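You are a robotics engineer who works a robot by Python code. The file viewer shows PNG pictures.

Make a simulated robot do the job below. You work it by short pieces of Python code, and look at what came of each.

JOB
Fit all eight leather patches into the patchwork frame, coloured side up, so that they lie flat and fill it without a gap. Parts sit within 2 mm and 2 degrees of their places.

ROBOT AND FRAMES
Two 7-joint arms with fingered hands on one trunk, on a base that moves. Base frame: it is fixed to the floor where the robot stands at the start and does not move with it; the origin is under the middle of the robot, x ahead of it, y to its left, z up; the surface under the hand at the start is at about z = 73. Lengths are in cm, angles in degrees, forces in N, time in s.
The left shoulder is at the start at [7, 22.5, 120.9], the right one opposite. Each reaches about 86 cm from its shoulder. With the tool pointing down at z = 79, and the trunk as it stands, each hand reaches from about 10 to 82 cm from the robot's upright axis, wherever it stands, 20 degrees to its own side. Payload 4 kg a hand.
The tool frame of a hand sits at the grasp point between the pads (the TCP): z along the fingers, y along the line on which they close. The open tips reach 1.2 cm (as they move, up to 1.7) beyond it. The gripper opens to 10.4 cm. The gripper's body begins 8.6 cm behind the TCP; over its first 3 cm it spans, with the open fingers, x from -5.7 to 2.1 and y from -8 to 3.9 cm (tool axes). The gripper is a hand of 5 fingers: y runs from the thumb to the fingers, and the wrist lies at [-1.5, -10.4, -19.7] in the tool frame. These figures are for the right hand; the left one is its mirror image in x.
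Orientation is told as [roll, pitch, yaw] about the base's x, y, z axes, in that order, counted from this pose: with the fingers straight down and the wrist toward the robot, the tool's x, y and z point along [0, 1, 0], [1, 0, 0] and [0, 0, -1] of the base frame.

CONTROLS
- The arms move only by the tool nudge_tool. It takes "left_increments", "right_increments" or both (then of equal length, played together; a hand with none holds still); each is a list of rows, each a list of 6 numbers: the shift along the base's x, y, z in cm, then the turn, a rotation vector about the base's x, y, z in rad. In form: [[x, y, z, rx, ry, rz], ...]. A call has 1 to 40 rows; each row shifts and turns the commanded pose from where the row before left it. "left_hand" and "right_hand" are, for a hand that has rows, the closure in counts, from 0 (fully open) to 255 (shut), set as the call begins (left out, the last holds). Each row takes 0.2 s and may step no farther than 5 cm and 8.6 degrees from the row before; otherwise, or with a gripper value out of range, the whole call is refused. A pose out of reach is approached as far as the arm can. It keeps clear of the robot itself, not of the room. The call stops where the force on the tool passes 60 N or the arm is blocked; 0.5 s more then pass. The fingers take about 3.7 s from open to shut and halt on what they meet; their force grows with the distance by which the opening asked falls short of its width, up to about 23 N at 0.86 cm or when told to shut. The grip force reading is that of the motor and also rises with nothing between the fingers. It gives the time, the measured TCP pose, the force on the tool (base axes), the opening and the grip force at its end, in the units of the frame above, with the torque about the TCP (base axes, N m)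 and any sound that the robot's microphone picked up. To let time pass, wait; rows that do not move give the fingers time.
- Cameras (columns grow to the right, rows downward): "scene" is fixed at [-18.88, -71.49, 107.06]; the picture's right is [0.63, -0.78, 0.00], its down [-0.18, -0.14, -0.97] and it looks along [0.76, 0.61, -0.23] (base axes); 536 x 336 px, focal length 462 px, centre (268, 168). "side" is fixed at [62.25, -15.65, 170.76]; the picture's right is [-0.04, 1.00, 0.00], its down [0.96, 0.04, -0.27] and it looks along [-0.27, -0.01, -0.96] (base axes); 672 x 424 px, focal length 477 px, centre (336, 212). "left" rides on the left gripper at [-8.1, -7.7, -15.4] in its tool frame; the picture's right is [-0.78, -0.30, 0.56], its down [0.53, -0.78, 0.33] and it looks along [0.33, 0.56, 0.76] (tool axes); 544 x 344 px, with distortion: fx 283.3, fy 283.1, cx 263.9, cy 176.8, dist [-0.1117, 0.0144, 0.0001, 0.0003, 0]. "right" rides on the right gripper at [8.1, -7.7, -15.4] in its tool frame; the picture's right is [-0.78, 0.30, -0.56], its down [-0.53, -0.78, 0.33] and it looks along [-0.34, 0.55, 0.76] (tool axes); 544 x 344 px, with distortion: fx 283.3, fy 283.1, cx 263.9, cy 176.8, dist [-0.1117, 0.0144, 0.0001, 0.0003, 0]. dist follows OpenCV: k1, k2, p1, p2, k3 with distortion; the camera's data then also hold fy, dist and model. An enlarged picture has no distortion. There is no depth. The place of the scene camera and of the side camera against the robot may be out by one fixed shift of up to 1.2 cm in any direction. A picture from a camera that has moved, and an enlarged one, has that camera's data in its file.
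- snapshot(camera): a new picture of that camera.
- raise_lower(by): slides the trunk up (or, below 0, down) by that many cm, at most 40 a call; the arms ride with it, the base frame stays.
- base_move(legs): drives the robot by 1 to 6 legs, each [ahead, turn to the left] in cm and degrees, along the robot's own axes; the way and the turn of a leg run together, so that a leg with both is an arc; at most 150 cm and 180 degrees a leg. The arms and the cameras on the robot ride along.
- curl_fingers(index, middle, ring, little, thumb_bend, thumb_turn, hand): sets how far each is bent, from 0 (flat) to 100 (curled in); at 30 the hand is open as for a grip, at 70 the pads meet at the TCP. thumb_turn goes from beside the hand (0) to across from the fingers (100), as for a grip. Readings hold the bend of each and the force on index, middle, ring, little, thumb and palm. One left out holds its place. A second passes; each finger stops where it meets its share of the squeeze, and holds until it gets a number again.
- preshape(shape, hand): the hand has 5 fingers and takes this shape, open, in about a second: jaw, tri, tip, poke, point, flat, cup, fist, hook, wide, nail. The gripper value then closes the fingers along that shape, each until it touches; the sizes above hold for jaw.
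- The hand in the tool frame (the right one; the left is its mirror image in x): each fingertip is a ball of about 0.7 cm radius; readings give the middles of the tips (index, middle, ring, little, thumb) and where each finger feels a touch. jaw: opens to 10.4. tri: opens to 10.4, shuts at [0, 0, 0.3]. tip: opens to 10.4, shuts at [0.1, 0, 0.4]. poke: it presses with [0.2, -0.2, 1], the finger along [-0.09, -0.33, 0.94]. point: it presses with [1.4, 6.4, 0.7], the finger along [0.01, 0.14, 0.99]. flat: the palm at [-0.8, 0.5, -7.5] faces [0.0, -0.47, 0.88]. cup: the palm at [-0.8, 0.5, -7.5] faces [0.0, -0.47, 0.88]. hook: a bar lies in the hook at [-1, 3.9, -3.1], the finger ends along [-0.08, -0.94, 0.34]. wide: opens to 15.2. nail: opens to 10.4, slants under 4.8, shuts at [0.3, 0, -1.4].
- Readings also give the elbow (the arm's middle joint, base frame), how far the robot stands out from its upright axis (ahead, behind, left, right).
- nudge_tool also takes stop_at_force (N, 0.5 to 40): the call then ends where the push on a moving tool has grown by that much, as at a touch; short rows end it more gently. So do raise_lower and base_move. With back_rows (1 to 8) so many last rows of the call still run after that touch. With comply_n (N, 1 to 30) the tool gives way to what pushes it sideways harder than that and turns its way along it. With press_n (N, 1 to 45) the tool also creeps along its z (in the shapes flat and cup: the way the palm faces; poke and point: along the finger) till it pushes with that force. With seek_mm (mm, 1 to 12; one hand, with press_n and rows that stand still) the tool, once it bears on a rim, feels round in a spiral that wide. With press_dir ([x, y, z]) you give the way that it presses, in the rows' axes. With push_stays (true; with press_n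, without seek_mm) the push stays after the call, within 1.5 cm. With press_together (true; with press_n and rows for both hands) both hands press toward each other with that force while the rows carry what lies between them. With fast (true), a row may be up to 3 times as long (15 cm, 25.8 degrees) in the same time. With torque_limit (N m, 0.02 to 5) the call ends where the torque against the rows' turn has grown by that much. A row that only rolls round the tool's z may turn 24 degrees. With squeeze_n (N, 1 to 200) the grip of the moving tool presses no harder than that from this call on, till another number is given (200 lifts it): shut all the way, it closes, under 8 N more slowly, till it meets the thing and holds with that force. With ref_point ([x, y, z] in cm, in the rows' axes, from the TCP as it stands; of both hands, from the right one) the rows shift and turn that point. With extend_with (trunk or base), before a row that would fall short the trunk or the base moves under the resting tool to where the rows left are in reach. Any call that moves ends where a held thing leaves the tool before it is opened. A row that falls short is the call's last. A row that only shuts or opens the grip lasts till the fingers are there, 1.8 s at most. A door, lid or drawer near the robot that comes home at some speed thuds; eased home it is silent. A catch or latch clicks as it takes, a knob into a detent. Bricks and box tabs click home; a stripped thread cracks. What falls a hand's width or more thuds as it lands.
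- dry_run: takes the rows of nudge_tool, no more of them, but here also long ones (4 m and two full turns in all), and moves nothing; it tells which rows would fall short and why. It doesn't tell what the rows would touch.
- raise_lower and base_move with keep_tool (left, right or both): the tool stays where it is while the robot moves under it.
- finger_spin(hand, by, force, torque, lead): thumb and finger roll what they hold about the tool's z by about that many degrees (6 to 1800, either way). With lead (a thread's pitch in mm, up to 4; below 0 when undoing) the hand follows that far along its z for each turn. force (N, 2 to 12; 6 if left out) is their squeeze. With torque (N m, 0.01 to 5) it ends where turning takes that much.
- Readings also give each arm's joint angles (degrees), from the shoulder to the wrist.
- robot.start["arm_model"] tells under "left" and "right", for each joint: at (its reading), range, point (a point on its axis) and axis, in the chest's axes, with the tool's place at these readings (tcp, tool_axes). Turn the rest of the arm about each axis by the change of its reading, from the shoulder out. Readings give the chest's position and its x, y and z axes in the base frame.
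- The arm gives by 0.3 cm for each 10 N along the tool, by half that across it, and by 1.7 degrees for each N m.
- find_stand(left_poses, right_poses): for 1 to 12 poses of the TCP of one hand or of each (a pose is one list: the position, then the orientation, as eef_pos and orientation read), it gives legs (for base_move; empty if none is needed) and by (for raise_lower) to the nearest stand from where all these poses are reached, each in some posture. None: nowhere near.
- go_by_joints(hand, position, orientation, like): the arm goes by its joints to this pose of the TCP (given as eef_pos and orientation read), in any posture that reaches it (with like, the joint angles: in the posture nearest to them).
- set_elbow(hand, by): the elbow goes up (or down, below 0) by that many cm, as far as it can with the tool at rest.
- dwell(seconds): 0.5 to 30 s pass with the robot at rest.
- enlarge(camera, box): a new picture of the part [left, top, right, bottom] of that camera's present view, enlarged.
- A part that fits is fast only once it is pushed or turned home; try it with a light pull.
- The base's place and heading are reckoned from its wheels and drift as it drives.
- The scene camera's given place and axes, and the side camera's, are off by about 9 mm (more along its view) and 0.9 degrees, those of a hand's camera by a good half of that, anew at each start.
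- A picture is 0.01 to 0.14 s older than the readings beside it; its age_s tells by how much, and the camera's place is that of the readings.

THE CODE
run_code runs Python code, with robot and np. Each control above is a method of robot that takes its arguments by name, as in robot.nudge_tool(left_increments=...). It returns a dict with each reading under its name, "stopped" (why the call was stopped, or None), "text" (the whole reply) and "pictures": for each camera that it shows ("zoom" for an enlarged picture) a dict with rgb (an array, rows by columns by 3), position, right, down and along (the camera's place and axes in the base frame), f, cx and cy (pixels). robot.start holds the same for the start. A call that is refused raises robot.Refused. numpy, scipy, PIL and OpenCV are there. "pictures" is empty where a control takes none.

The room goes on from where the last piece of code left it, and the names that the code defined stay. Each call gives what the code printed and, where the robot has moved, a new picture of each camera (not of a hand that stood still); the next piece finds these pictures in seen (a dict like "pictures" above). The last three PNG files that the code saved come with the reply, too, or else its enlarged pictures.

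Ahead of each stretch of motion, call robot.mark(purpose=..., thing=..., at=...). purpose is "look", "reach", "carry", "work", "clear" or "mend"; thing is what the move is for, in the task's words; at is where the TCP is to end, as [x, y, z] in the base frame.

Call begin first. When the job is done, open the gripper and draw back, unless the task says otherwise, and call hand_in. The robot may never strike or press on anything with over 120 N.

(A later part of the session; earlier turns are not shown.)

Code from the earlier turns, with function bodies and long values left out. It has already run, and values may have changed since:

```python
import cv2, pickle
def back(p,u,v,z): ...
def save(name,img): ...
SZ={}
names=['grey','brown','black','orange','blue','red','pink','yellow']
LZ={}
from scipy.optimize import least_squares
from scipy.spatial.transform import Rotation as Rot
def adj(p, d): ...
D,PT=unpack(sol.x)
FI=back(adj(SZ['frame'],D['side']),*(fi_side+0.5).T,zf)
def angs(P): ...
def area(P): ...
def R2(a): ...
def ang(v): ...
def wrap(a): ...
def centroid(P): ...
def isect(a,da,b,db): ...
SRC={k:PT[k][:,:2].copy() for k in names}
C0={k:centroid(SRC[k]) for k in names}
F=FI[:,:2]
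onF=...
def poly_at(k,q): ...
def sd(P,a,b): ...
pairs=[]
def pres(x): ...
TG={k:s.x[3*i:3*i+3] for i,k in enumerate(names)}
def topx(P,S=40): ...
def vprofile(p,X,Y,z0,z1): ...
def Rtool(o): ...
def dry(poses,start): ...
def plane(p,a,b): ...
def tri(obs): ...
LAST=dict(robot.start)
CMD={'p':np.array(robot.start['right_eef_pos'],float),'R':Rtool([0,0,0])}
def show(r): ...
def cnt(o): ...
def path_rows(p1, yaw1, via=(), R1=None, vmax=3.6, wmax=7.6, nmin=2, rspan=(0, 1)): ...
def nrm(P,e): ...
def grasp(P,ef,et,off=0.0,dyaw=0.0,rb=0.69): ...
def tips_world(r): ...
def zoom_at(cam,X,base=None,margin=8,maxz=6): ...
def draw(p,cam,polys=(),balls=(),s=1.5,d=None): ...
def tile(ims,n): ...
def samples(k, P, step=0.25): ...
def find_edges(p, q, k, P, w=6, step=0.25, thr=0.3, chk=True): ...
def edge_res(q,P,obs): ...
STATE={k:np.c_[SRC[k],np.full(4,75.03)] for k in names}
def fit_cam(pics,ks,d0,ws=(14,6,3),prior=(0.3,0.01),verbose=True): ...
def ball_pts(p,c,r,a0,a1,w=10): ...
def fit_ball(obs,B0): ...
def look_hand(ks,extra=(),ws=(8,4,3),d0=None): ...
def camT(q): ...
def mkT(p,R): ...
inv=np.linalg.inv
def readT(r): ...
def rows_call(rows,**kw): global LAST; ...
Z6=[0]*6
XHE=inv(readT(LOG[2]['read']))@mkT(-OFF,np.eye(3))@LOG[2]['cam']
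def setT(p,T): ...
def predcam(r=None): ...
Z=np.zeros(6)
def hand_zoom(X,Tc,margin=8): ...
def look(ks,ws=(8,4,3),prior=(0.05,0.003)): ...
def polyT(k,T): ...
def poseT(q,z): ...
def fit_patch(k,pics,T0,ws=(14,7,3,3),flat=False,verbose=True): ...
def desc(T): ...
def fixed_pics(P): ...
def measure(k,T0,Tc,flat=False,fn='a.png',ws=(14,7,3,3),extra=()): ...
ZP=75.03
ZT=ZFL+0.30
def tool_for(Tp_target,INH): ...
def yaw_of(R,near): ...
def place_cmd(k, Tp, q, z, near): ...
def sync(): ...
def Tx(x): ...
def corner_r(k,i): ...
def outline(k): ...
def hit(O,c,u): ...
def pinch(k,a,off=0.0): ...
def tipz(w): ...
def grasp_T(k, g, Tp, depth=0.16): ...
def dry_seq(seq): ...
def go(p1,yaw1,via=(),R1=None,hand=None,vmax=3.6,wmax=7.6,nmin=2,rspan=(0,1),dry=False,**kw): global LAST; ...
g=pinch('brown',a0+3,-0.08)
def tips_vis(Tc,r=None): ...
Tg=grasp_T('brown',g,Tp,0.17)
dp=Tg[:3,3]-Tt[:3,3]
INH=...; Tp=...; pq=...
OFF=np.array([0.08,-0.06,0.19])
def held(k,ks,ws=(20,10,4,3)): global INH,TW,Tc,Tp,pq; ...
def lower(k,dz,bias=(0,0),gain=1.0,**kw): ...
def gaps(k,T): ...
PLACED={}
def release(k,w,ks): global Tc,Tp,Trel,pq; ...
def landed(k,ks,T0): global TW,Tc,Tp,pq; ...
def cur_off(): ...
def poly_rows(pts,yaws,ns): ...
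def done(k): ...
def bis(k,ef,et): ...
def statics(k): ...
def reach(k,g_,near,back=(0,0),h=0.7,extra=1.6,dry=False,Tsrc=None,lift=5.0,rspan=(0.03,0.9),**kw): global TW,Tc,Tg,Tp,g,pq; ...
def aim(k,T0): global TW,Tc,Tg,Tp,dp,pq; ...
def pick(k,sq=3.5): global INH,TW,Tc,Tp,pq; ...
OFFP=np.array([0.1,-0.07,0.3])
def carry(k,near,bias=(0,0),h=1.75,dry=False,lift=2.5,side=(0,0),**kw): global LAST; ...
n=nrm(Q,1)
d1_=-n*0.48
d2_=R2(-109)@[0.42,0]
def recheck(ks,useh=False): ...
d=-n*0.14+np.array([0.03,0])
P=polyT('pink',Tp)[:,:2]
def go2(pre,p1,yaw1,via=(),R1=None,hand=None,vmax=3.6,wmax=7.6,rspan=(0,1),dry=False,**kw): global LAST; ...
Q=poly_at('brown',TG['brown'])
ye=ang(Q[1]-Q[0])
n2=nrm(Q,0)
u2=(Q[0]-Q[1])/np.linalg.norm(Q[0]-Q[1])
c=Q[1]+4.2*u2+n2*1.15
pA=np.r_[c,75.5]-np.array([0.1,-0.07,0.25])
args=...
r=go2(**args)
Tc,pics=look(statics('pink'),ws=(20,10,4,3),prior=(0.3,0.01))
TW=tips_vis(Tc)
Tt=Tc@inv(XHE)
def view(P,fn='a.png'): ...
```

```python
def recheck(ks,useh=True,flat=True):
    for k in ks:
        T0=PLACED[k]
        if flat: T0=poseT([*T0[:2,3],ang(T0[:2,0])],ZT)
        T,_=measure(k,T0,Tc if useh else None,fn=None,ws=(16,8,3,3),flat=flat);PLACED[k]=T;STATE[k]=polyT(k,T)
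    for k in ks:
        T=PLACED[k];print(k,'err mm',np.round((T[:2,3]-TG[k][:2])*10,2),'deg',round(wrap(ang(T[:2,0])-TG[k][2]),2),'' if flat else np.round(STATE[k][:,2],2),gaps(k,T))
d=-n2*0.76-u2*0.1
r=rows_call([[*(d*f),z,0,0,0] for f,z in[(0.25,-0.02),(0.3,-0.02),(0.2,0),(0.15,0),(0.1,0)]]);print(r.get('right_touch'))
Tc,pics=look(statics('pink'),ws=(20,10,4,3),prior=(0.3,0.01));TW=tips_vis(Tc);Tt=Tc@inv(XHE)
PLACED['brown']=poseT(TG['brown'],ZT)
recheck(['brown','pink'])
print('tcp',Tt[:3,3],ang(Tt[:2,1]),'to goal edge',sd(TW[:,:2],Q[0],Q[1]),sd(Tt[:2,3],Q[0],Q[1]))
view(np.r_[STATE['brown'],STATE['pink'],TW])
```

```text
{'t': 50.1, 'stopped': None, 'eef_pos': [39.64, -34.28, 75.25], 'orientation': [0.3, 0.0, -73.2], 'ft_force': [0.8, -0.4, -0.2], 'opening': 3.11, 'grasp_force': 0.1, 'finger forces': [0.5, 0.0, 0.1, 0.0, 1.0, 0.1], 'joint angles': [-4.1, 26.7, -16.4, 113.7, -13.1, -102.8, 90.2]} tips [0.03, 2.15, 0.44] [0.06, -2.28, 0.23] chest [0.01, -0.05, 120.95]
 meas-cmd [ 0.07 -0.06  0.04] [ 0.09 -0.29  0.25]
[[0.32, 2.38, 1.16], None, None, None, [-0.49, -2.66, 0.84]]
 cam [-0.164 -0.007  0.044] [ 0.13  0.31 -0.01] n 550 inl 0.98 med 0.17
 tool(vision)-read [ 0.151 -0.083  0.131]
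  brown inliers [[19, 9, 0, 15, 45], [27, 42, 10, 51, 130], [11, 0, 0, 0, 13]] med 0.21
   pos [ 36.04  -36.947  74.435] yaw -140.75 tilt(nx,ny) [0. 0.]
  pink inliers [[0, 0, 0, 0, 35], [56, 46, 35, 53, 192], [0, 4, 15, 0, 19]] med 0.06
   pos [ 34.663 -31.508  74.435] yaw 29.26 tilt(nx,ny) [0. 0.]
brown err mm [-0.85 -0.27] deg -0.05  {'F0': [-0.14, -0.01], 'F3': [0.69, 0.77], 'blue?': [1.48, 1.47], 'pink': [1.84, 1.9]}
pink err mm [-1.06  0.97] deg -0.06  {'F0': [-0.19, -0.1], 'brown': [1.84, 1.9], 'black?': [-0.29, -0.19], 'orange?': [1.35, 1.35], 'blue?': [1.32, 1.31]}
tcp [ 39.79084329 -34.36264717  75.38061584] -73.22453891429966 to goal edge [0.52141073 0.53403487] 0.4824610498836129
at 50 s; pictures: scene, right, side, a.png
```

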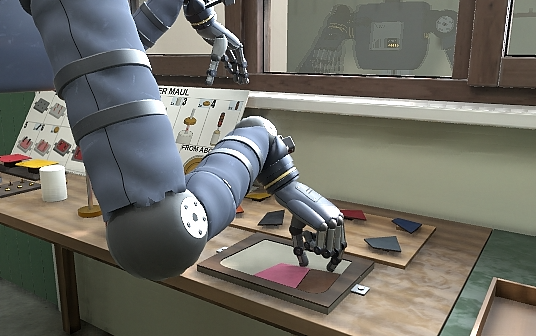

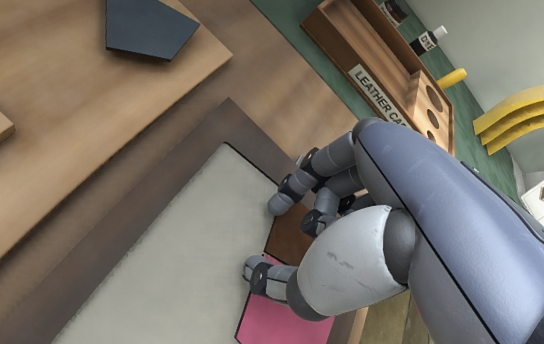

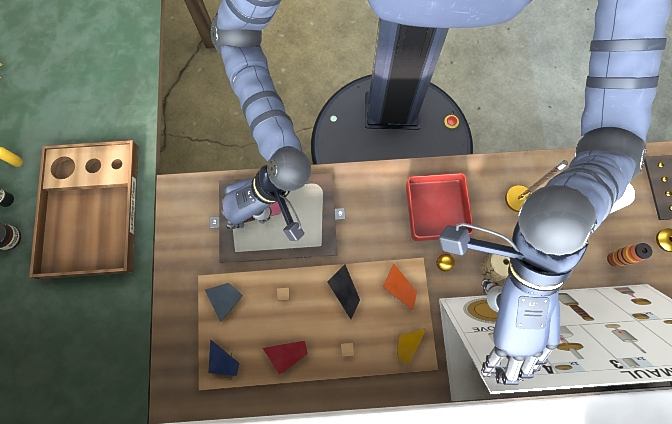

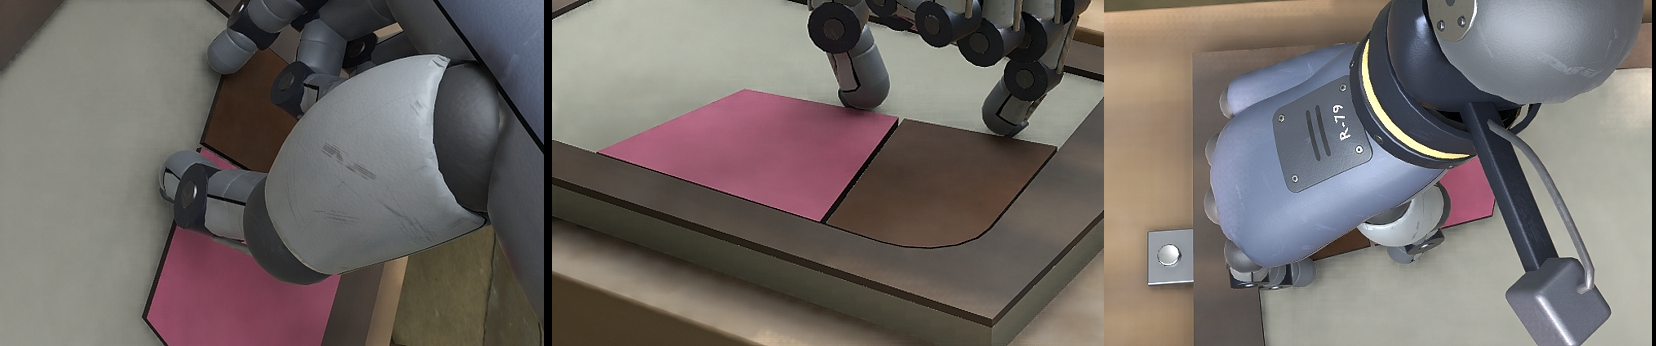

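```python
def grasp_T(k,g,Tp,depth=0.16):
    zi,zt=tipz(g['w']);v=np.r_[g['v'],0];z=np.array([0,0,-1.]);R=np.array([np.cross(v,z),v,z]).T
    R=R@Rot.from_euler('y',-g.get('lean',0),degrees=True).as_matrix()@Rot.from_euler('x',-np.arctan2(0.8*(zi-zt),g['w']+1.3)).as_matrix()
    p=np.r_[g['mid'],-depth]-R@np.array([0.02,-0.1,(zi+zt)/2])
    return Tp@mkT(p,R)
for da,off in[(0,0),(-5,0),(-8,0),(-5,-0.2),(-4,-0.3),(0,-0.5),(-6,-0.15)]:
    g_=pinch('blue',bis('blue',1,3)+da,off);print(da,off,{a:np.round(b,2).tolist() for a,b in g_.items()})
def test(k,g_,ya,yb):
    A=grasp_T(k,g_,poseT([*C0[k],0],ZP));B=grasp_T(k,g_,poseT(TG[k],ZT+0.95))
    ya=yaw_of(A[:3,:3],ya);yb=yaw_of(B[:3,:3],yb);a=A[:3,3]-OFF;b=B[:3,3]-OFF
    print(k,g_.get('lean',0),round(ya),round(yb),'wrist',np.round(A@[-1.5,-10.4,-19.7,1],1)[:3],dry_seq([(a+[0,0,2],ya,A[:3,:3]),(a,ya,A[:3,:3]),(b+[0,0,2],yb,B[:3,:3]),(b,yb,B[:3,:3])]))
for lean in(15,20,25):
    test('blue',dict(pinch('blue',bis('blue',1,3)-5,-0.2),lean=lean),82,6)
for lean in(25,32):
    test('red',dict(pinch('red',bis('red',1,3)),lean=lean),117,16)
test('orange',pinch('orange',bis('orange',2,0)),-42,77)
for lean in(0,-15,15):
    test('yellow',dict(pinch('yellow',bis('yellow',1,3)),lean=lean),73,-98)
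for k,a,b in[('orange',2,0),('yellow',1,3),('grey',3,1),('black',0,2),('red',1,3),('red',2,0)]:
    print(k,{a:np.round(b,2).tolist() for a,b in pinch(k,bis(k,a,b)).items()})
```

```text
0 0 {'bf': [0.27, 4.08], 'bt': [-0.1, -3.18], 'v': [0.05, 1.0], 'mid': [0.09, 0.5], 'w': 5.85, 'yaw': 87.07, 'af': -5.23, 'at': 5.23, 'mf': 0.03, 'mt': 2.32}
-5 0 {'bf': [0.57, 4.03], 'bt': [-0.31, -3.19], 'v': [0.12, 0.99], 'mid': [0.13, 0.47], 'w': 5.86, 'yaw': 83.04, 'af': -0.23, 'at': 10.23, 'mf': 0.33, 'mt': 2.54}
-8 0 {'bf': [0.75, 4.01], 'bt': [-0.44, -3.2], 'v': [0.16, 0.99], 'mid': [0.16, 0.46], 'w': 5.88, 'yaw': 80.61, 'af': 2.77, 'at': 13.23, 'mf': 0.51, 'mt': 2.67}
-5 -0.2 {'bf': [0.77, 4.0], 'bt': [-0.11, -3.18], 'v': [0.12, 0.99], 'mid': [0.33, 0.46], 'w': 5.82, 'yaw': 83.04, 'af': -0.23, 'at': 10.23, 'mf': 0.53, 'mt': 2.33}
-4 -0.3 {'bf': [0.81, 4.0], 'bt': [0.03, -3.18], 'v': [0.11, 0.99], 'mid': [0.43, 0.46], 'w': 5.8, 'yaw': 83.85, 'af': -1.23, 'at': 9.23, 'mf': 0.57, 'mt': 2.19}
0 -0.5 {'bf': [0.77, 4.0], 'bt': [0.4, -3.16], 'v': [0.05, 1.0], 'mid': [0.59, 0.47], 'w': 5.76, 'yaw': 87.07, 'af': -5.23, 'at': 5.23, 'mf': 0.53, 'mt': 1.82}
-6 -0.15 {'bf': [0.78, 4.0], 'bt': [-0.2, -3.19], 'v': [0.14, 0.99], 'mid': [0.29, 0.46], 'w': 5.84, 'yaw': 82.24, 'af': 0.77, 'at': 11.23, 'mf': 0.54, 'mt': 2.43}
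blue 15 83 8 wrist [ 62.8 -47.5  94.5] (21, 'right hand would fall short: row 9, 10, 11, 12 (row 9: the arm is stretched; short by 1.0 cm and 5.0 degrees; another posture of the arm reaches the last pose; with extend_with the robot looks for a place from which the rows are in reach)')
blue 20 83 8 wrist [ 61.1 -47.3  94.1] (22, 'right hand would fall short: row 11, 12, 13 (row 11: the arm is stretched; short by 0.4 cm and 1.0 degrees; another posture of the arm reaches the last pose; with extend_with the robot looks for a place from which the rows are in reach)')
blue 25 83 8 wrist [ 59.4 -47.1  93.5] (22, 'every row is in reach')
red 25 117 16 wrist [ 64.1 -37.6  93.6] (24, 'right hand would fall short: row 12, 13, 14 (row 12: the arm is stretched; short by 0.4 cm and 0.0 degrees; another posture of the arm reaches the last pose; with extend_with the robot looks for a place from which the rows are in reach)')
red 32 117 17 wrist [ 62.1 -38.6  92.6] (24, 'every row is in reach')
orange 0 -43 76 wrist [43.2  2.7 94.7] (17, 'every row is in reach')
yellow 0 73 -98 wrist [ 61.4 -12.9  94.7] (23, "right hand would fall short: row 20, 21 (row 20: the arm would meet the robot's body; short by 0.6 cm and 3.0 degrees; another posture of the arm reaches the last pose; with extend_with the robot looks for a place from which the rows are in reach)")
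yellow -15 73 -98 wrist [ 66.3 -14.4  93.6] (24, 'right hand would fall short: row 9, 10, 11, 12 (row 9: the arm is stretched; short by 0.7 cm and 2.0 degrees; another posture of the arm reaches the last pose; with extend_with the robot looks for a place from which the rows are in reach)')
yellow 15 73 -97 wrist [ 56.5 -11.4  94.4] (24, 'every row is in reach')
orange {'bf': [2.12, -1.86], 'bt': [-1.97, 1.96], 'v': [0.73, -0.68], 'mid': [0.11, 0.02], 'w': 4.18, 'yaw': -43.09, 'af': 7.07, 'at': -7.07, 'mf': 2.54, 'mt': 3.0}
yellow {'bf': [0.59, 2.26], 'bt': [-0.92, -2.72], 'v': [0.29, 0.96], 'mid': [-0.15, -0.19], 'w': 3.79, 'yaw': 73.06, 'af': -8.72, 'at': 8.72, 'mf': 3.46, 'mt': 1.16}
grey {'bf': [2.02, -2.45], 'bt': [-2.61, 2.72], 'v': [0.67, -0.74], 'mid': [-0.26, 0.1], 'w': 5.52, 'yaw': -48.16, 'af': -10.18, 'at': 10.18, 'mf': 3.27, 'mt': 1.96}
black {'bf': [-1.3, 2.44], 'bt': [1.46, -2.49], 'v': [-0.49, 0.87], 'mid': [0.06, 0.02], 'w': 4.23, 'yaw': 119.26, 'af': -4.97, 'at': 4.97, 'mf': 3.03, 'mt': 3.21}
red {'bf': [-2.06, 4.36], 'bt': [1.86, -3.4], 'v': [-0.45, 0.89], 'mid': [-0.12, 0.53], 'w': 7.28, 'yaw': 116.82, 'af': -10.16, 'at': 10.16, 'mf': 0.69, 'mt': 2.87}
red {'bf': [2.66, 1.37], 'bt': [-2.65, -1.02], 'v': [0.91, 0.41], 'mid': [0.05, 0.2], 'w': 4.4, 'yaw': 24.24, 'af': 12.98, 'at': -12.98, 'mf': 2.57, 'mt': 3.9}
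at 50 s; pictures: scene, side
```

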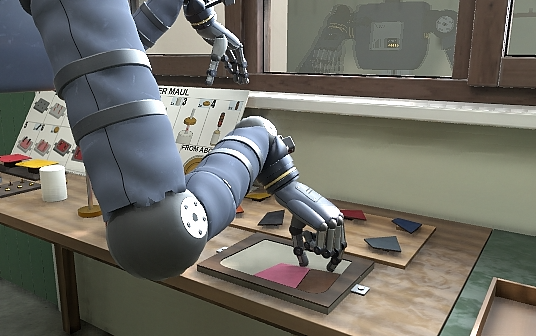

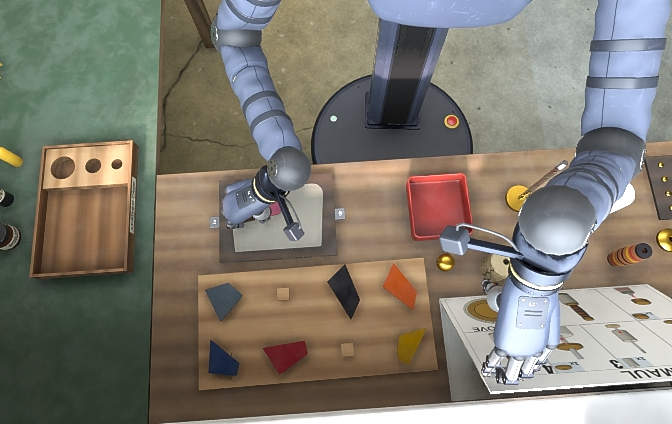

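```python
bc=back(adj(SZ['orange'],D['side']),1433-1200+136+0.5,170.5,74.73);bl=back(adj(LZ['orange'],D['left']),253.5,222.5,74.73)
print(bc,bl,sd(bc[:2],SRC['orange'][0],SRC['orange'][1]),sd(bl[:2],SRC['orange'][0],SRC['orange'][1]))
OFFC=np.array([0.15,-0.02,0.2])
def reach(k,g_,near,pre=((0,0,0.5),),h=0.6,extra=1.6,dry=False,lift=4.0,rspan=(0.0,0.92),**kw):
    global g,Tg,LAST
    g=g_;T0=poseT([*C0[k],0],ZP)
    Tg=grasp_T(k,g,T0,0.14);p1=Tg[:3,3]-OFFC+[0,0,h];y1=yaw_of(Tg[:3,:3],near)
    sv=dict(CMD);CMD['p']=CMD['p']+np.sum(np.array(pre),0);post=[[0,0,-0.75,0,0,0],[0,0,-0.3,0,0,0]];p2=p1+[0,0,1.05]
    rows,p,R=path_rows(p2,y1,[CMD['p']+[0,0,lift],p2+[0,0,lift],p2+[0,0,lift*0.6]],Tg[:3,:3],3.6,7.8,2,rspan);CMD.update(sv)
    rows=[[*map(float,x),0,0,0] for x in pre]+rows+post
    if dry: return len(rows),robot.dry_run(right_increments=rows)['text'].split('\n')[0]
    robot.mark(purpose='reach',thing=k+' leather patch',at=(Tg[:3,3]-OFFC).tolist())
    r=robot.nudge_tool(right_increments=rows,right_hand=cnt(g['w']+extra),squeeze_n=200,**kw);CMD.update(p=p1,R=R,yaw=y1);LAST=r;show(r)
    if r['stopped']: sync();raise RuntimeError(r['stopped'])
    aim(k,T0)
go_=pinch('orange',bis('orange',2,0),0.1);go_['mid']=go_['mid']-0.28*go_['v'];print(go_)
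reach('orange',go_,-43,pre=[[*(n2*0.3),0.0],[*(n2*0.5),0.3]],extra=1.9)
recheck(['brown','pink'],useh=False)
```

```text
[50.1311838  -2.30894559 74.73      ] [50.16366273 -2.31820876 74.73      ] 0.14217801341859165 0.11421637639409273
{'bf': array([ 2.17719236, -1.78042436]), 'bt': array([-1.89058249,  2.02549194]), 'v': array([ 0.7302196 , -0.68321251]), 'mid': array([-0.02464557,  0.27967267]), 'w': np.float64(4.150618550209802), 'yaw': np.float64(-43.09519300275569), 'af': np.float64(7.065893397919808), 'at': np.float64(-7.06589339791978), 'mf': np.float64(2.6444975231512373), 'mt': np.float64(2.9018839269562062)}
{'t': 53.8, 'stopped': None, 'eef_pos': [51.63, -3.25, 75.5], 'orientation': [0.0, -1.2, -43.2], 'ft_force': [0.2, -0.3, 0.4], 'opening': 6.1, 'grasp_force': 0.1, 'finger forces': [0.0, 0.0, 0.0, 0.0, 0.0, 0.0], 'joint angles': [26.2, -1.1, -50.1, 81.8, -19.4, -99.7, 86.9]} tips [0.02, 3.7, 0.38] [0.06, -3.81, 0.31] chest [-0.02, -0.04, 120.94]
 cam [-0.055 -0.164 -0.233] [ 0.04 -0.01 -0.11] n 710 inl 0.84 med 0.11
 tool(vision)-read [0.217 0.102 0.395]
  orange inliers [[44, 27, 54, 17, 144], [51, 27, 54, 39, 173], [0, 27, 22, 0, 49]] med 0.11
   pos [51.981 -3.566 75.037] yaw 0.07 tilt(nx,ny) [-0.   -0.01]
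tips in patch [[2.584, -2.103, 0.554], [-2.867, 3.063, 0.468]] left [ 0.162 -0.215 -0.635]
  brown inliers [[35, 42, 10, 50, 140], [35, 40, 10, 53, 140]] med 0.18
   pos [ 36.041 -36.957  74.435] yaw -140.54 tilt(nx,ny) [0. 0.]
  pink inliers [[56, 46, 37, 53, 192], [56, 46, 37, 53, 192]] med 0.09
   pos [ 34.664 -31.512  74.435] yaw 29.30 tilt(nx,ny) [0. 0.]
brown err mm [-0.84 -0.37] deg 0.15  {'F0': [-0.05, -0.07], 'F3': [0.73, 0.52], 'blue?': [1.41, 1.57], 'pink': [1.79, 2.06]}
pink err mm [-1.06  0.93] deg -0.02  {'F0': [-0.17, -0.12], 'brown': [1.79, 2.06], 'black?': [-0.23, -0.16], 'orange?': [1.37, 1.34], 'blue?': [1.32, 1.3]}
at 54 s; pictures: scene, right, side, a.png
```

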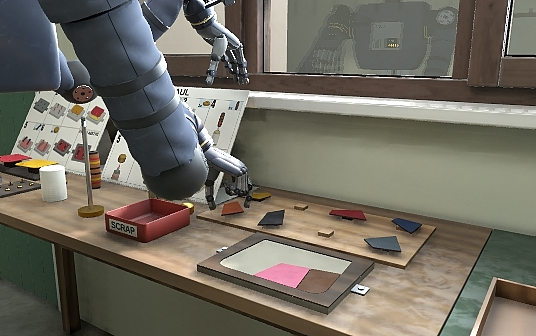

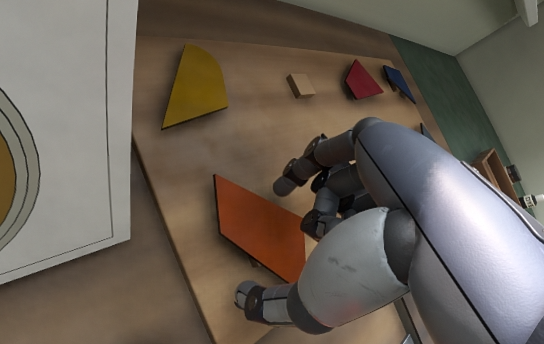

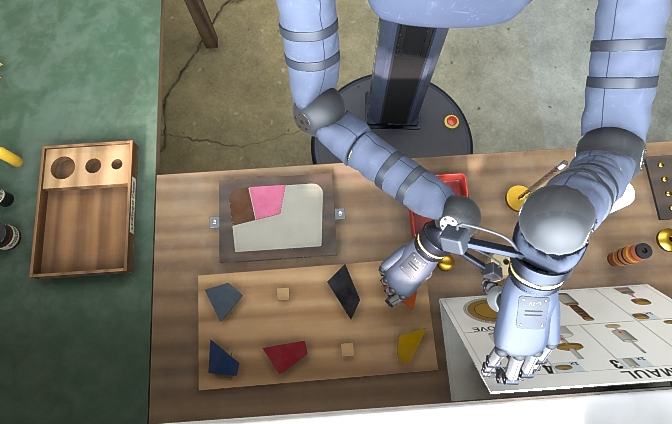

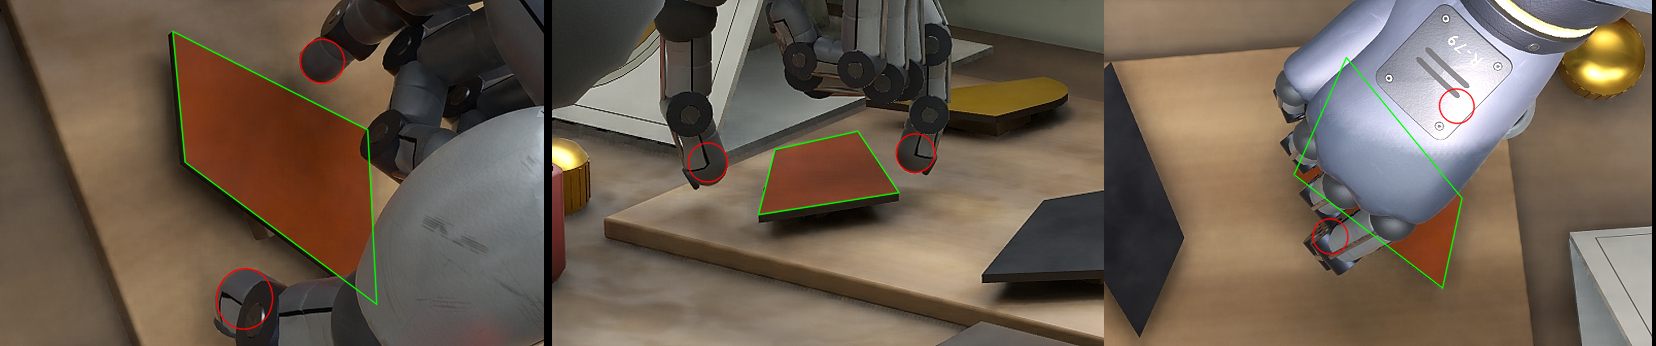

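```python
save('b.png',cv2.resize(pq[1]['rgb'][70:230,80:420],None,fx=3.5,fy=3.5,interpolation=cv2.INTER_CUBIC))
def pick(k,sq=2.5):
    global Tc,Tp,TW,pq,INH
    go(CMD['p']+dp*[0.9,0.9,1]-[0,0,0.01],CMD['yaw'],R1=CMD['R'],vmax=1.2)
    aim(k,Tp)
    assert np.abs(dp).max()<0.3
    c=dp if (np.abs(dp)>[0.12,0.12,0.05]).any() else np.zeros(3)
    r=rows_call([[*c,0,0,0],Z6,Z6],right_hand=255,squeeze_n=sq);print(r.get('right_touch'),r.get('right_mean force'))
    Tc0=Tc
    Tc,pics=look(statics(k),ws=(16,6,3),prior=(0.3,0.01));print(' cam moved',np.round(Tc[:3,3]-Tc0[:3,3],3))
    Tp,pq=measure(k,Tp,Tc,fn='a.png',ws=(24,12,6,3,3));INH=inv(Tc@inv(XHE))@Tp;print('in hand',desc(INH))
    TW=tips_vis(Tc);tp=(TW-Tp[:3,3])@Tp[:3,:3];print('tips in patch',np.round(tp,3).tolist())
    return r['right_grasp_force']>1 and (tp[:,2]<-0.0).all() and (tp[:,2]>-0.32).all()
print(pick('orange'))
```

```text
{'t': 54.8, 'stopped': None, 'eef_pos': [52.02, -3.39, 74.96], 'orientation': [0.0, -1.2, -43.0], 'ft_force': [-0.2, -0.7, 0.2], 'opening': 6.1, 'grasp_force': 0.1, 'finger forces': [0.0, 0.0, 0.0, 0.0, 0.0, 0.0], 'joint angles': [26.1, -1.0, -49.9, 80.8, -19.3, -98.5, 87.2]} tips [0.02, 3.7, 0.38] [0.06, -3.81, 0.31] chest [-0.01, -0.03, 120.94]
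 rows 3 meas-cmd [ 0.01  0.14 -0.05] [0.07 0.08 0.1 ]
 cam [ 0.009 -0.065 -0.187] [-0.06 -0.    0.07] n 684 inl 0.83 med 0.1
 tool(vision)-read [0.087 0.052 0.351]
  orange inliers [[39, 27, 52, 10, 129], [52, 27, 54, 39, 173], [0, 27, 19, 0, 46]] med 0.07
   pos [51.982 -3.563 75.035] yaw 0.04 tilt(nx,ny) [-0.02 -0.01]
tips in patch [[2.844, -2.295, -0.028], [-2.609, 2.868, -0.111]] left [-0.096 -0.022 -0.054]
{'t': 55.9, 'stopped': None, 'eef_pos': [51.88, -3.49, 75.19], 'orientation': [0.0, -1.2, -43.0], 'ft_force': [-0.6, -0.1, 0.6], 'opening': 3.81, 'grasp_force': 2.4, 'finger forces': [1.1, 0.0, 0.1, 0.0, 1.2, 0.1], 'joint angles': [26.0, -0.9, -50.0, 80.9, -19.3, -98.5, 87.2]} tips [0.01, 2.45, 0.36] [0.06, -2.87, 0.27] chest [-0.01, -0.03, 120.94]
 meas-cmd [-0.03  0.07  0.24] [0.07 0.08 0.1 ]
[[-0.18, 1.86, 0.41], None, None, None, [0.0, -2.38, 0.48]] [0.04, 0.18, 0.14]
 cam [-0.198 -0.039 -0.012] [-0.06  0.03  0.08] n 569 inl 0.82 med 0.1
 tool(vision)-read [0.157 0.095 0.099]
 cam moved [-0.066 -0.05  -0.027]
  orange inliers [[18, 27, 49, 9, 112], [53, 27, 45, 39, 164], [0, 27, 17, 0, 44]] med 0.07
   pos [51.711 -3.341 75.034] yaw -0.15 tilt(nx,ny) [-0.07  0.06]
in hand pos [-0.184 -0.28   0.25 ] yaw 47.04 tilt(nx,ny) [-0.    1.11]
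tips in patch [[2.131, -1.72, -0.058], [-1.729, 1.942, -0.07]]
True
at 56 s; pictures: scene, right, side, b.png, a.png
```

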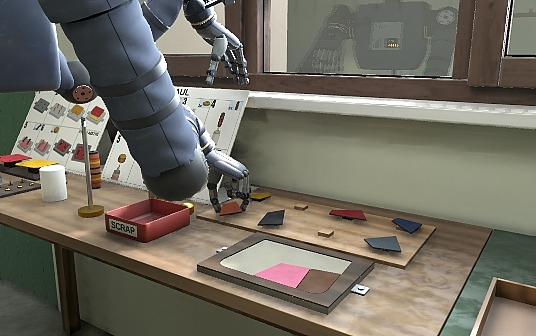

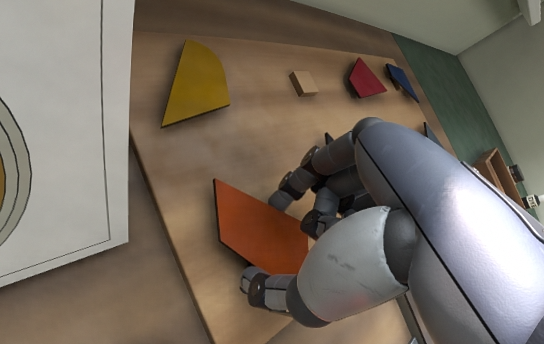

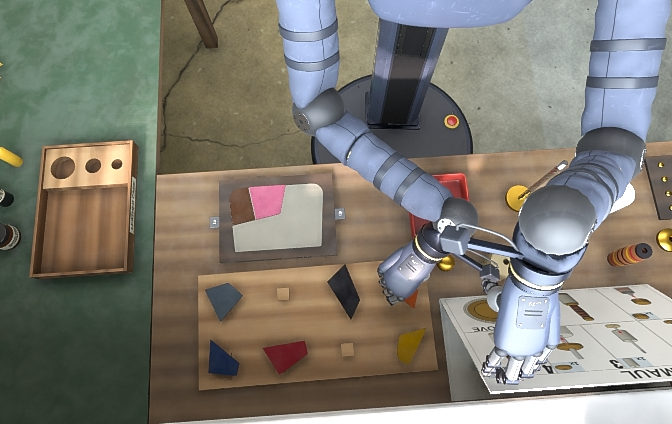

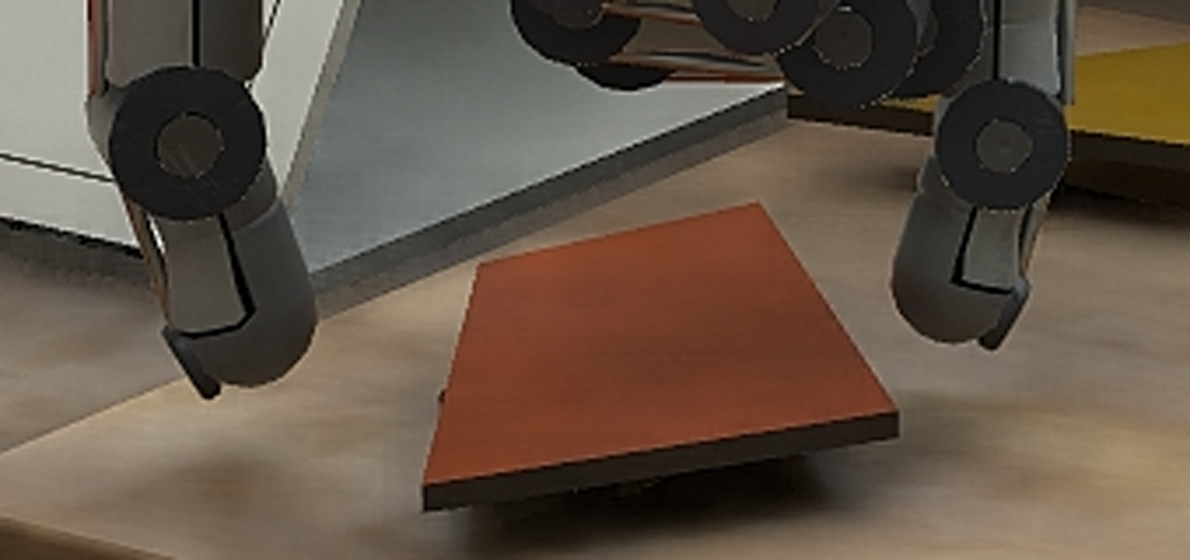

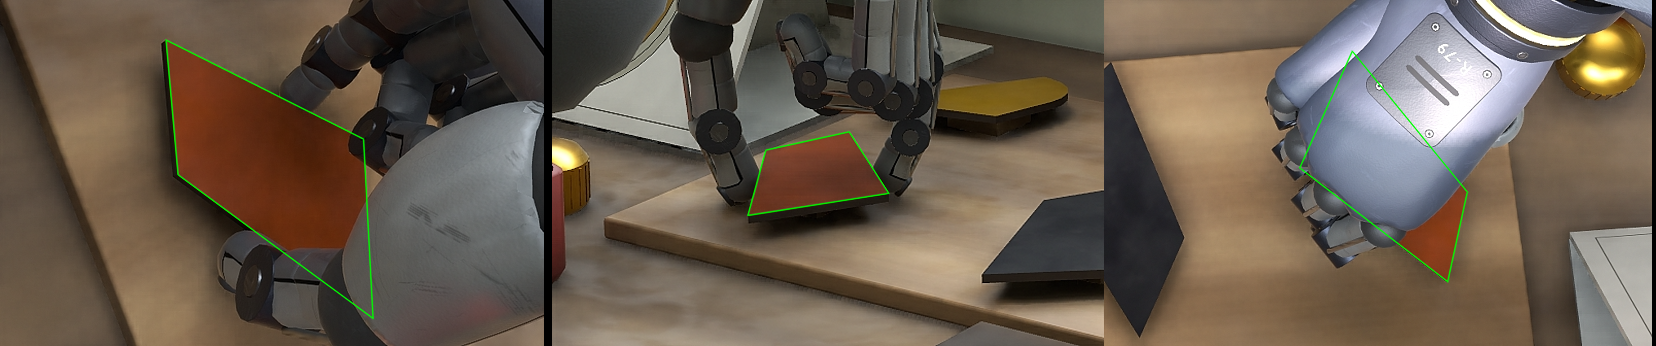

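```python
def plan_targets(fixed=None):
    fixed=dict(PLACED) if fixed is None else fixed
    free=[k for k in names if k not in fixed]
    def allg(x):
        Q={k:polyT(k,fixed[k])[:,:2] for k in fixed};Q.update({k:poly_at(k,TG[k]+x[3*i:3*i+3]) for i,k in enumerate(free)});r=[]
        for k,e,f in onF:
            if k in free: r+=list(-sd(Q[k][[e,(e+1)%4]],F[f],F[(f+1)%4]))
        for k,e,l,f,t0,t1 in pairs:
            if k in free or l in free:
                c,d=Q[l][f],Q[l][(f+1)%4];r+=list(sd(np.array([c+t0*(d-c),c+t1*(d-c)]),Q[k][e],Q[k][(e+1)%4]))
        return np.array(r)
    s=least_squares(lambda x:np.r_[np.exp(-(allg(x)-0.06)/0.05),x*np.tile([3,3,0.5],len(free))],np.zeros(3*len(free)))
    return {k:TG[k]+s.x[3*i:3*i+3] for i,k in enumerate(free)}
def carry(k,near,h=1.75,dry=False,lift=2.5,**kw):
    global LAST
    Tt=mkT(-OFFP,np.eye(3))@poseT(GOAL[k],ZT+h)@inv(INH);p1=Tt[:3,3];y1=yaw_of(Tt[:3,:3],near)
    sv=dict(CMD);pre=[[0,0,0.35,0,0,0],[0,0,0.85,0,0,0]];CMD['p']=CMD['p']+[0,0,1.2];post=[[0,0,-0.7,0,0,0],[0,0,-0.3,0,0,0]];p2=p1+[0,0,1.0]
    rows,p,R=path_rows(p2,y1,[CMD['p']+[0,0,lift],p2+[0,0,lift],p2+[0,0,lift*0.6]],Tt[:3,:3],3.3,7.6,2,(0.0,0.985));CMD.update(sv);rows=pre+rows+post
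    if dry: return len(rows),y1,robot.dry_run(right_increments=rows)['text'].split('\n')[0]
    robot.mark(purpose='carry',thing=k+' leather patch',at=[float(p1[0]),float(p1[1]),float(p1[2]-0.8)])
    r=robot.nudge_tool(right_increments=rows,**kw);CMD.update(p=p1,R=R,yaw=y1);LAST=r;show(r)
    if r['stopped']: sync();raise RuntimeError(r['stopped'])
    print(r.get('right_touch'))
    held(k,statics(k))
def held(k,ks,ws=(20,10,4,3)):
    global Tc,Tp,INH,TW,pq
    Tc,pics=look(ks,ws=ws,prior=(0.3,0.01))
    Tp,pq=measure(k,Tc@inv(XHE)@INH,Tc,extra=[FI],ws=(24,12,6,3,3));INH=inv(Tc@inv(XHE))@Tp;print('in hand',desc(INH))
    TW=tips_vis(Tc);tp=(TW-Tp[:3,3])@Tp[:3,:3];print('tips in patch',np.round(tp,3).tolist(),'bottoms',np.round(TW[:,2]-[0.7,0.8],2),'vis-cmd',np.round(cur_off(),3))
    print('to goal',np.round(GOAL[k][:2]-Tp[:2,3],3),round(wrap(GOAL[k][2]-ang(Tp[:2,0])),2),gaps(k,Tp))
def lower(k,dz,bias=(0,0),gain=1.0,**kw):
    d=(GOAL[k][:2]+np.array(bias)-Tp[:2,3])*gain;dy=wrap(GOAL[k][2]-ang(Tp[:2,0]))*gain
    return go(CMD['p']+[d[0],d[1],dz],CMD['yaw']+dy,R1=Rot.from_euler('z',dy,degrees=True).as_matrix()@CMD['R'],vmax=0.8,**kw)
fx=dict(PLACED);fx['pink']=mkT([0.015,-0.15,0],np.eye(3))@PLACED['pink']
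GOAL=plan_targets(fx)
for k in GOAL: print(k,np.round(GOAL[k]-TG[k],3),gaps(k,poseT(GOAL[k],ZT)))
OFFP=np.array([0.12,-0.06,0.24])
carry('orange',76,h=1.65)
```

```text
grey [ 0.012 -0.001  0.016] {'F2': [0.71, 0.69], 'black?': [0.68, 0.73], 'orange?': [0.58, 0.55], 'red?': [0.62, 0.65]}
black [ 0.    -0.029  0.035] {'F0': [0.79, 0.79], 'grey?': [0.71, 0.72], 'orange?': [0.31, 0.32], 'pink': [-0.54, -0.43], 'yellow?': [0.82, 0.95]}
orange [-0.015 -0.03   0.263] {'F2': [1.07, 0.82], 'grey?': [1.0, 0.73], 'black?': [1.11, 1.0], 'blue?': [0.05, 0.44], 'pink': [0.95, 1.1]}
blue [-0.051 -0.019  0.201] {'F2': [1.37, 1.2], 'F3': [0.8, 0.6], 'brown': [0.94, 0.93], 'orange?': [1.03, 0.83], 'pink': [0.62, 0.65]}
red [-0.002  0.012 -0.018] {'F1': [0.62, 0.69], 'F2': [0.76, 0.77], 'grey?': [0.66, 0.7], 'yellow?': [0.55, 0.59]}
yellow [-0.001 -0.012 -0.043] {'F0': [0.73, 0.74], 'F1': [0.95, 0.94], 'black?': [0.4, 0.54], 'red?': [0.56, 0.66]}
{'t': 60.6, 'stopped': None, 'eef_pos': [41.81, -31.1, 76.01], 'orientation': [0.2, -0.9, 76.7], 'ft_force': [0.3, -0.1, 0.2], 'opening': 3.62, 'grasp_force': 2.6, 'finger forces': [2.4, 0.1, 0.0, 0.0, 2.7, 0.0], 'joint angles': [27.4, 67.0, -56.2, 94.3, 105.8, -48.5, -73.8]} tips [0.02, 2.36, 0.45] [-0.07, -2.95, 0.3] chest [-0.07, -0.06, 120.96]
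[[-0.11, 1.75, 0.4], None, None, None, [-0.2, -2.3, 0.25]]
 cam [-0.015 -0.112 -0.023] [0.04 0.03 0.06] n 926 inl 0.96 med 0.08
 tool(vision)-read [0.018 0.038 0.242]
  orange inliers [[17, 27, 48, 9, 106], [34, 26, 48, 17, 131], [0, 8, 5, 0, 14]] med 0.06
   pos [ 41.983 -31.425  75.979] yaw 120.70 tilt(nx,ny) [ 0.21 -0.51]
in hand pos [-0.235 -0.322  0.266] yaw 45.97 tilt(nx,ny) [-0.09  0.52]
tips in patch [[2.106, -1.682, -0.16], [-1.775, 1.945, -0.058]] bottoms [75.14 75.1 ] vis-cmd [ 0.063 -0.041  0.152]
to goal [0.017 0.033] -1.08 {'F2': [1.57, 0.31], 'grey?': [1.75, 0.56], 'black?': [2.34, 1.79], 'blue?': [-0.83, 0.93], 'pink': [-0.06, 0.79]}
at 61 s; pictures: scene, right, side, a.png
```

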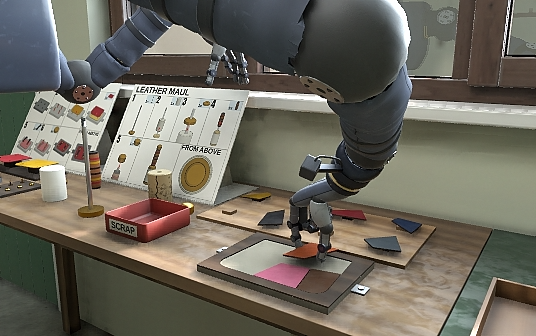

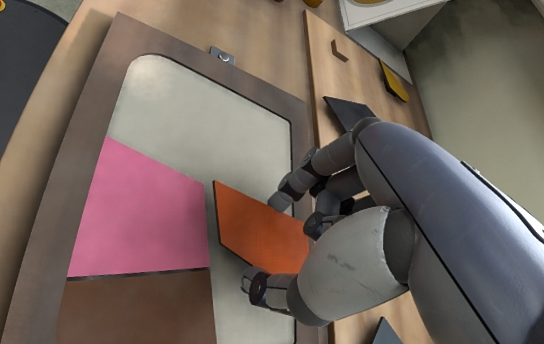

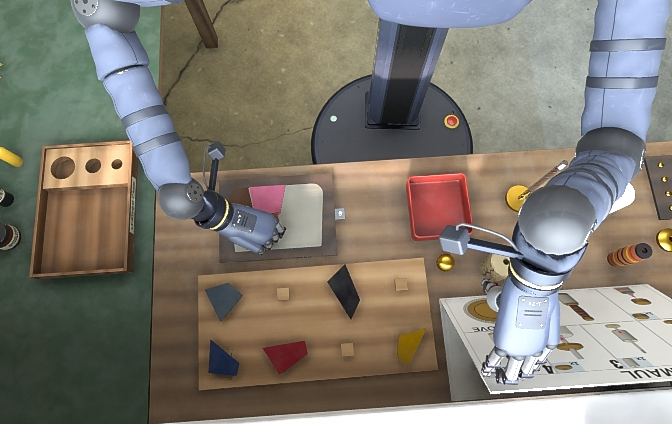

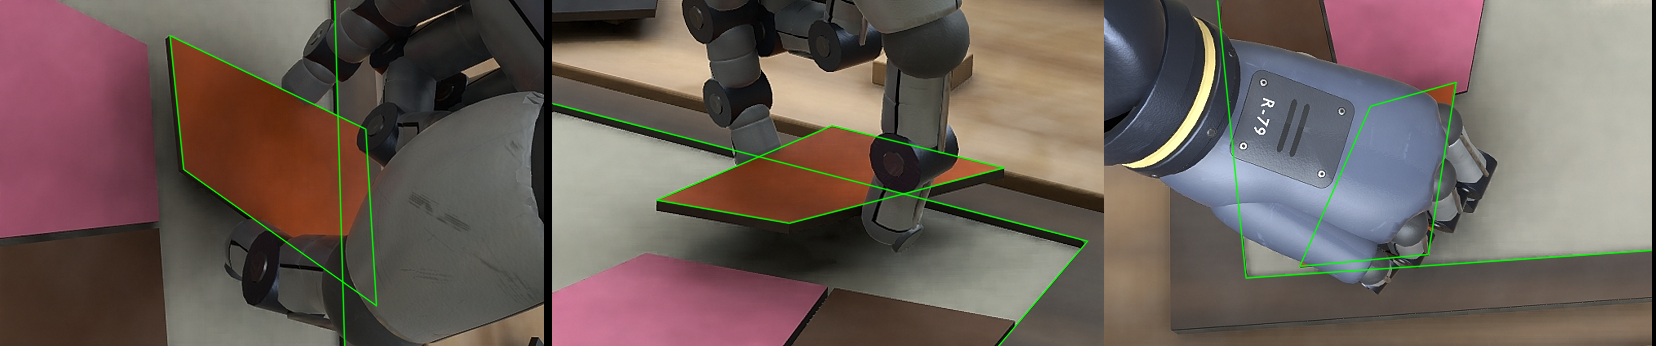

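```python
GOAL['orange'][2]-=0.12
r=lower('orange',-0.42,squeeze_n=1.5);held('orange',statics('orange'))
dz=74.38-(TW[:,2]-[0.7,0.8]).min()
r=lower('orange',dz);held('orange',statics('orange'))
```

```text
{'t': 61.5, 'stopped': None, 'eef_pos': [41.79, -31.0, 75.7], 'orientation': [0.2, -0.9, 75.6], 'ft_force': [-0.5, 0.1, 0.1], 'opening': 3.43, 'grasp_force': 1.1, 'finger forces': [2.0, 0.0, 0.0, 0.0, 2.1, 0.0], 'joint angles': [28.7, 67.1, -58.6, 94.0, 106.3, -46.8, -73.3]} tips [-0.05, 2.5, 0.35] [-0.03, -2.85, 0.27] chest [-0.07, -0.05, 120.99]
 rows 3 meas-cmd [ 0.01 -0.01  0.02] [-0.15  0.25  0.13]
 cam [ 0.01  -0.03   0.058] [ 0.03 -0.06  0.01] n 950 inl 0.94 med 0.08
 tool(vision)-read [0.089 0.002 0.153]
  orange inliers [[18, 27, 50, 9, 109], [35, 26, 49, 17, 132], [0, 9, 7, 0, 16]] med 0.09
   pos [ 42.019 -31.298  75.543] yaw 118.46 tilt(nx,ny) [ 0.48 -0.02]
in hand pos [-0.212 -0.261  0.306] yaw 47.17 tilt(nx,ny) [-0.21  1.  ]
tips in patch [[2.135, -1.758, 0.003], [-1.776, 1.894, -0.01]] bottoms [74.84 74.74] vis-cmd [ 0.096 -0.01   0.173]
to goal [-0.019 -0.093] 1.04 {'F2': [0.49, 1.32], 'grey?': [-0.37, 0.35], 'black?': [-0.78, -0.42], 'blue?': [1.54, 0.45], 'pink': [2.17, 1.57]}
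{'t': 62.3, 'stopped': None, 'eef_pos': [41.71, -30.98, 75.24], 'orientation': [0.3, -1.0, 76.6], 'ft_force': [-0.1, 0.0, -1.3], 'opening': 3.57, 'grasp_force': 0.7, 'finger forces': [2.0, 0.0, 0.0, 0.0, 2.0, 0.0], 'joint angles': [28.5, 66.6, -58.5, 93.2, 106.6, -47.4, -74.7]} tips [0.02, 2.4, 0.43] [-0.03, -2.85, 0.27] chest [-0.06, -0.05, 120.99]
 rows 3 meas-cmd [-0.05  0.1  -0.08] [-0.03  0.32  0.09]
 cam [ 0.079 -0.034 -0.054] [-0.1   0.02  0.03] n 913 inl 0.95 med 0.08
 tool(vision)-read [ 0.12  -0.078  0.283]
  orange inliers [[18, 27, 48, 9, 109], [33, 26, 48, 16, 129], [0, 9, 5, 0, 14]] med 0.1
   pos [ 41.979 -31.359  75.244] yaw 119.43 tilt(nx,ny) [0.73 0.87]
in hand pos [-0.216 -0.263  0.274] yaw 47.08 tilt(nx,ny) [-0.24  1.96]
tips in patch [[2.114, -1.642, -0.066], [-1.768, 1.897, -0.085]] bottoms [74.43 74.41] vis-cmd [0.066 0.023 0.202]
to goal [ 0.021 -0.032] 0.08 {'F2': [1.21, 1.13], 'grey?': [0.63, 0.54], 'black?': [0.65, 0.62], 'blue?': [0.38, 0.51], 'pink': [0.98, 1.0]}
at 62 s; pictures: scene, right, side, a.png
```

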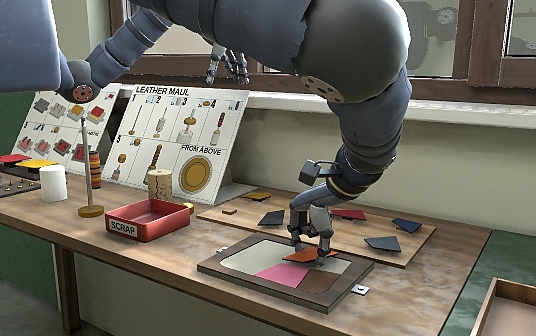

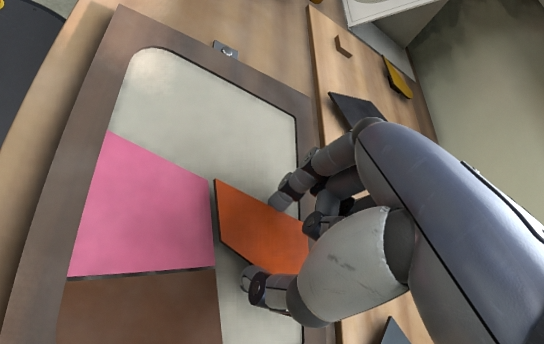

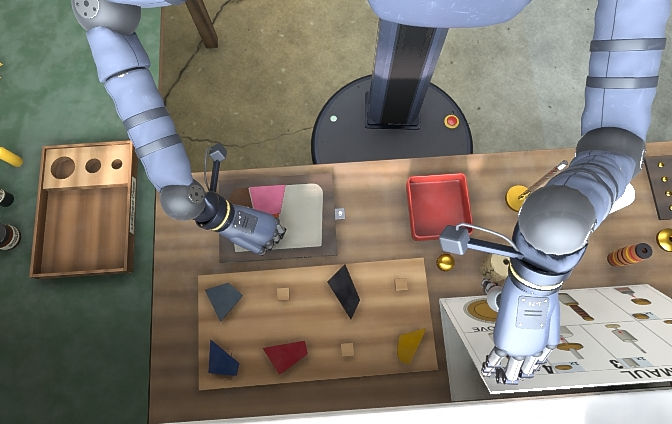

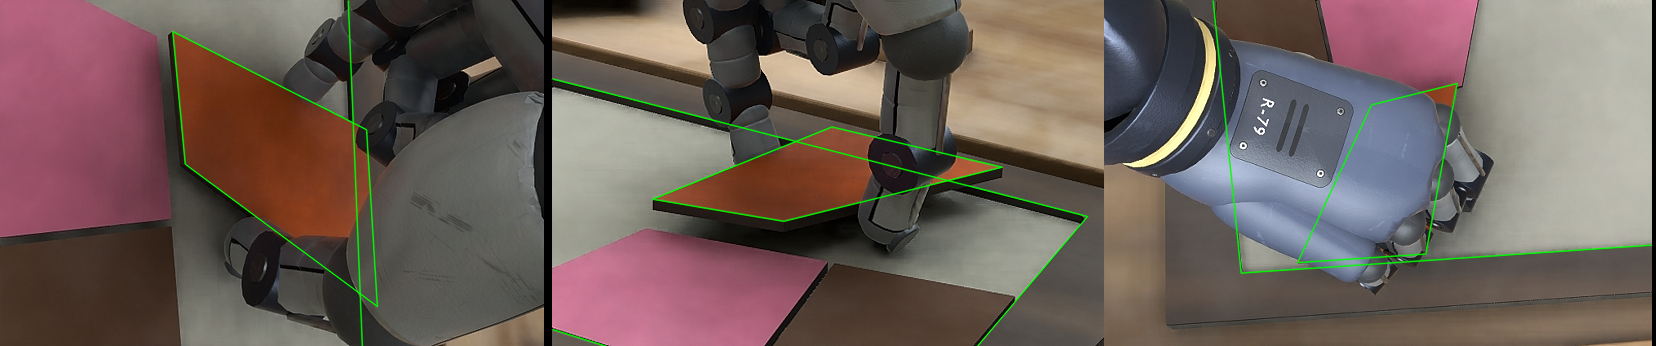

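```python
release('orange',g['w'],statics('orange'))
```

```text
{'t': 63.7, 'stopped': None, 'eef_pos': [41.73, -30.99, 75.25], 'orientation': [0.3, -1.0, 76.5], 'ft_force': [-0.2, 0.1, -1.2], 'opening': 5.05, 'grasp_force': 0.0, 'finger forces': [0.1, 0.1, 0.0, 0.1, 0.0, 0.0], 'joint angles': [28.6, 66.6, -58.5, 93.2, 106.6, -47.4, -74.7]} tips [0.01, 3.24, 0.37] [-0.03, -3.31, 0.22] chest [-0.07, -0.05, 120.99]
 meas-cmd [-0.03  0.09 -0.07] [-0.03  0.32 -0.01]
 cam [ 0.088 -0.034 -0.062] [-0.09 -0.01 -0.06] n 929 inl 0.94 med 0.08
 tool(vision)-read [ 0.119 -0.076  0.293]
  orange inliers [[24, 27, 54, 22, 134], [36, 26, 53, 21, 137], [0, 8, 6, 0, 14]] med 0.08
   pos [ 42.01  -31.386  74.431] yaw 119.17 tilt(nx,ny) [-0.06 -0.03]
to target [0.005 0.025] 0.19 corner z [74.43 74.43 74.43 74.44]
gaps mm {'F2': [0.85, 1.02], 'grey?': [0.77, 0.89], 'black?': [0.68, 0.75], 'blue?': [0.35, 0.16], 'pink': [1.37, 1.23]}
shift in tool axes [-0.037 -0.035  0.812] turn -0.26
at 64 s; pictures: scene, right, side, a.png
```

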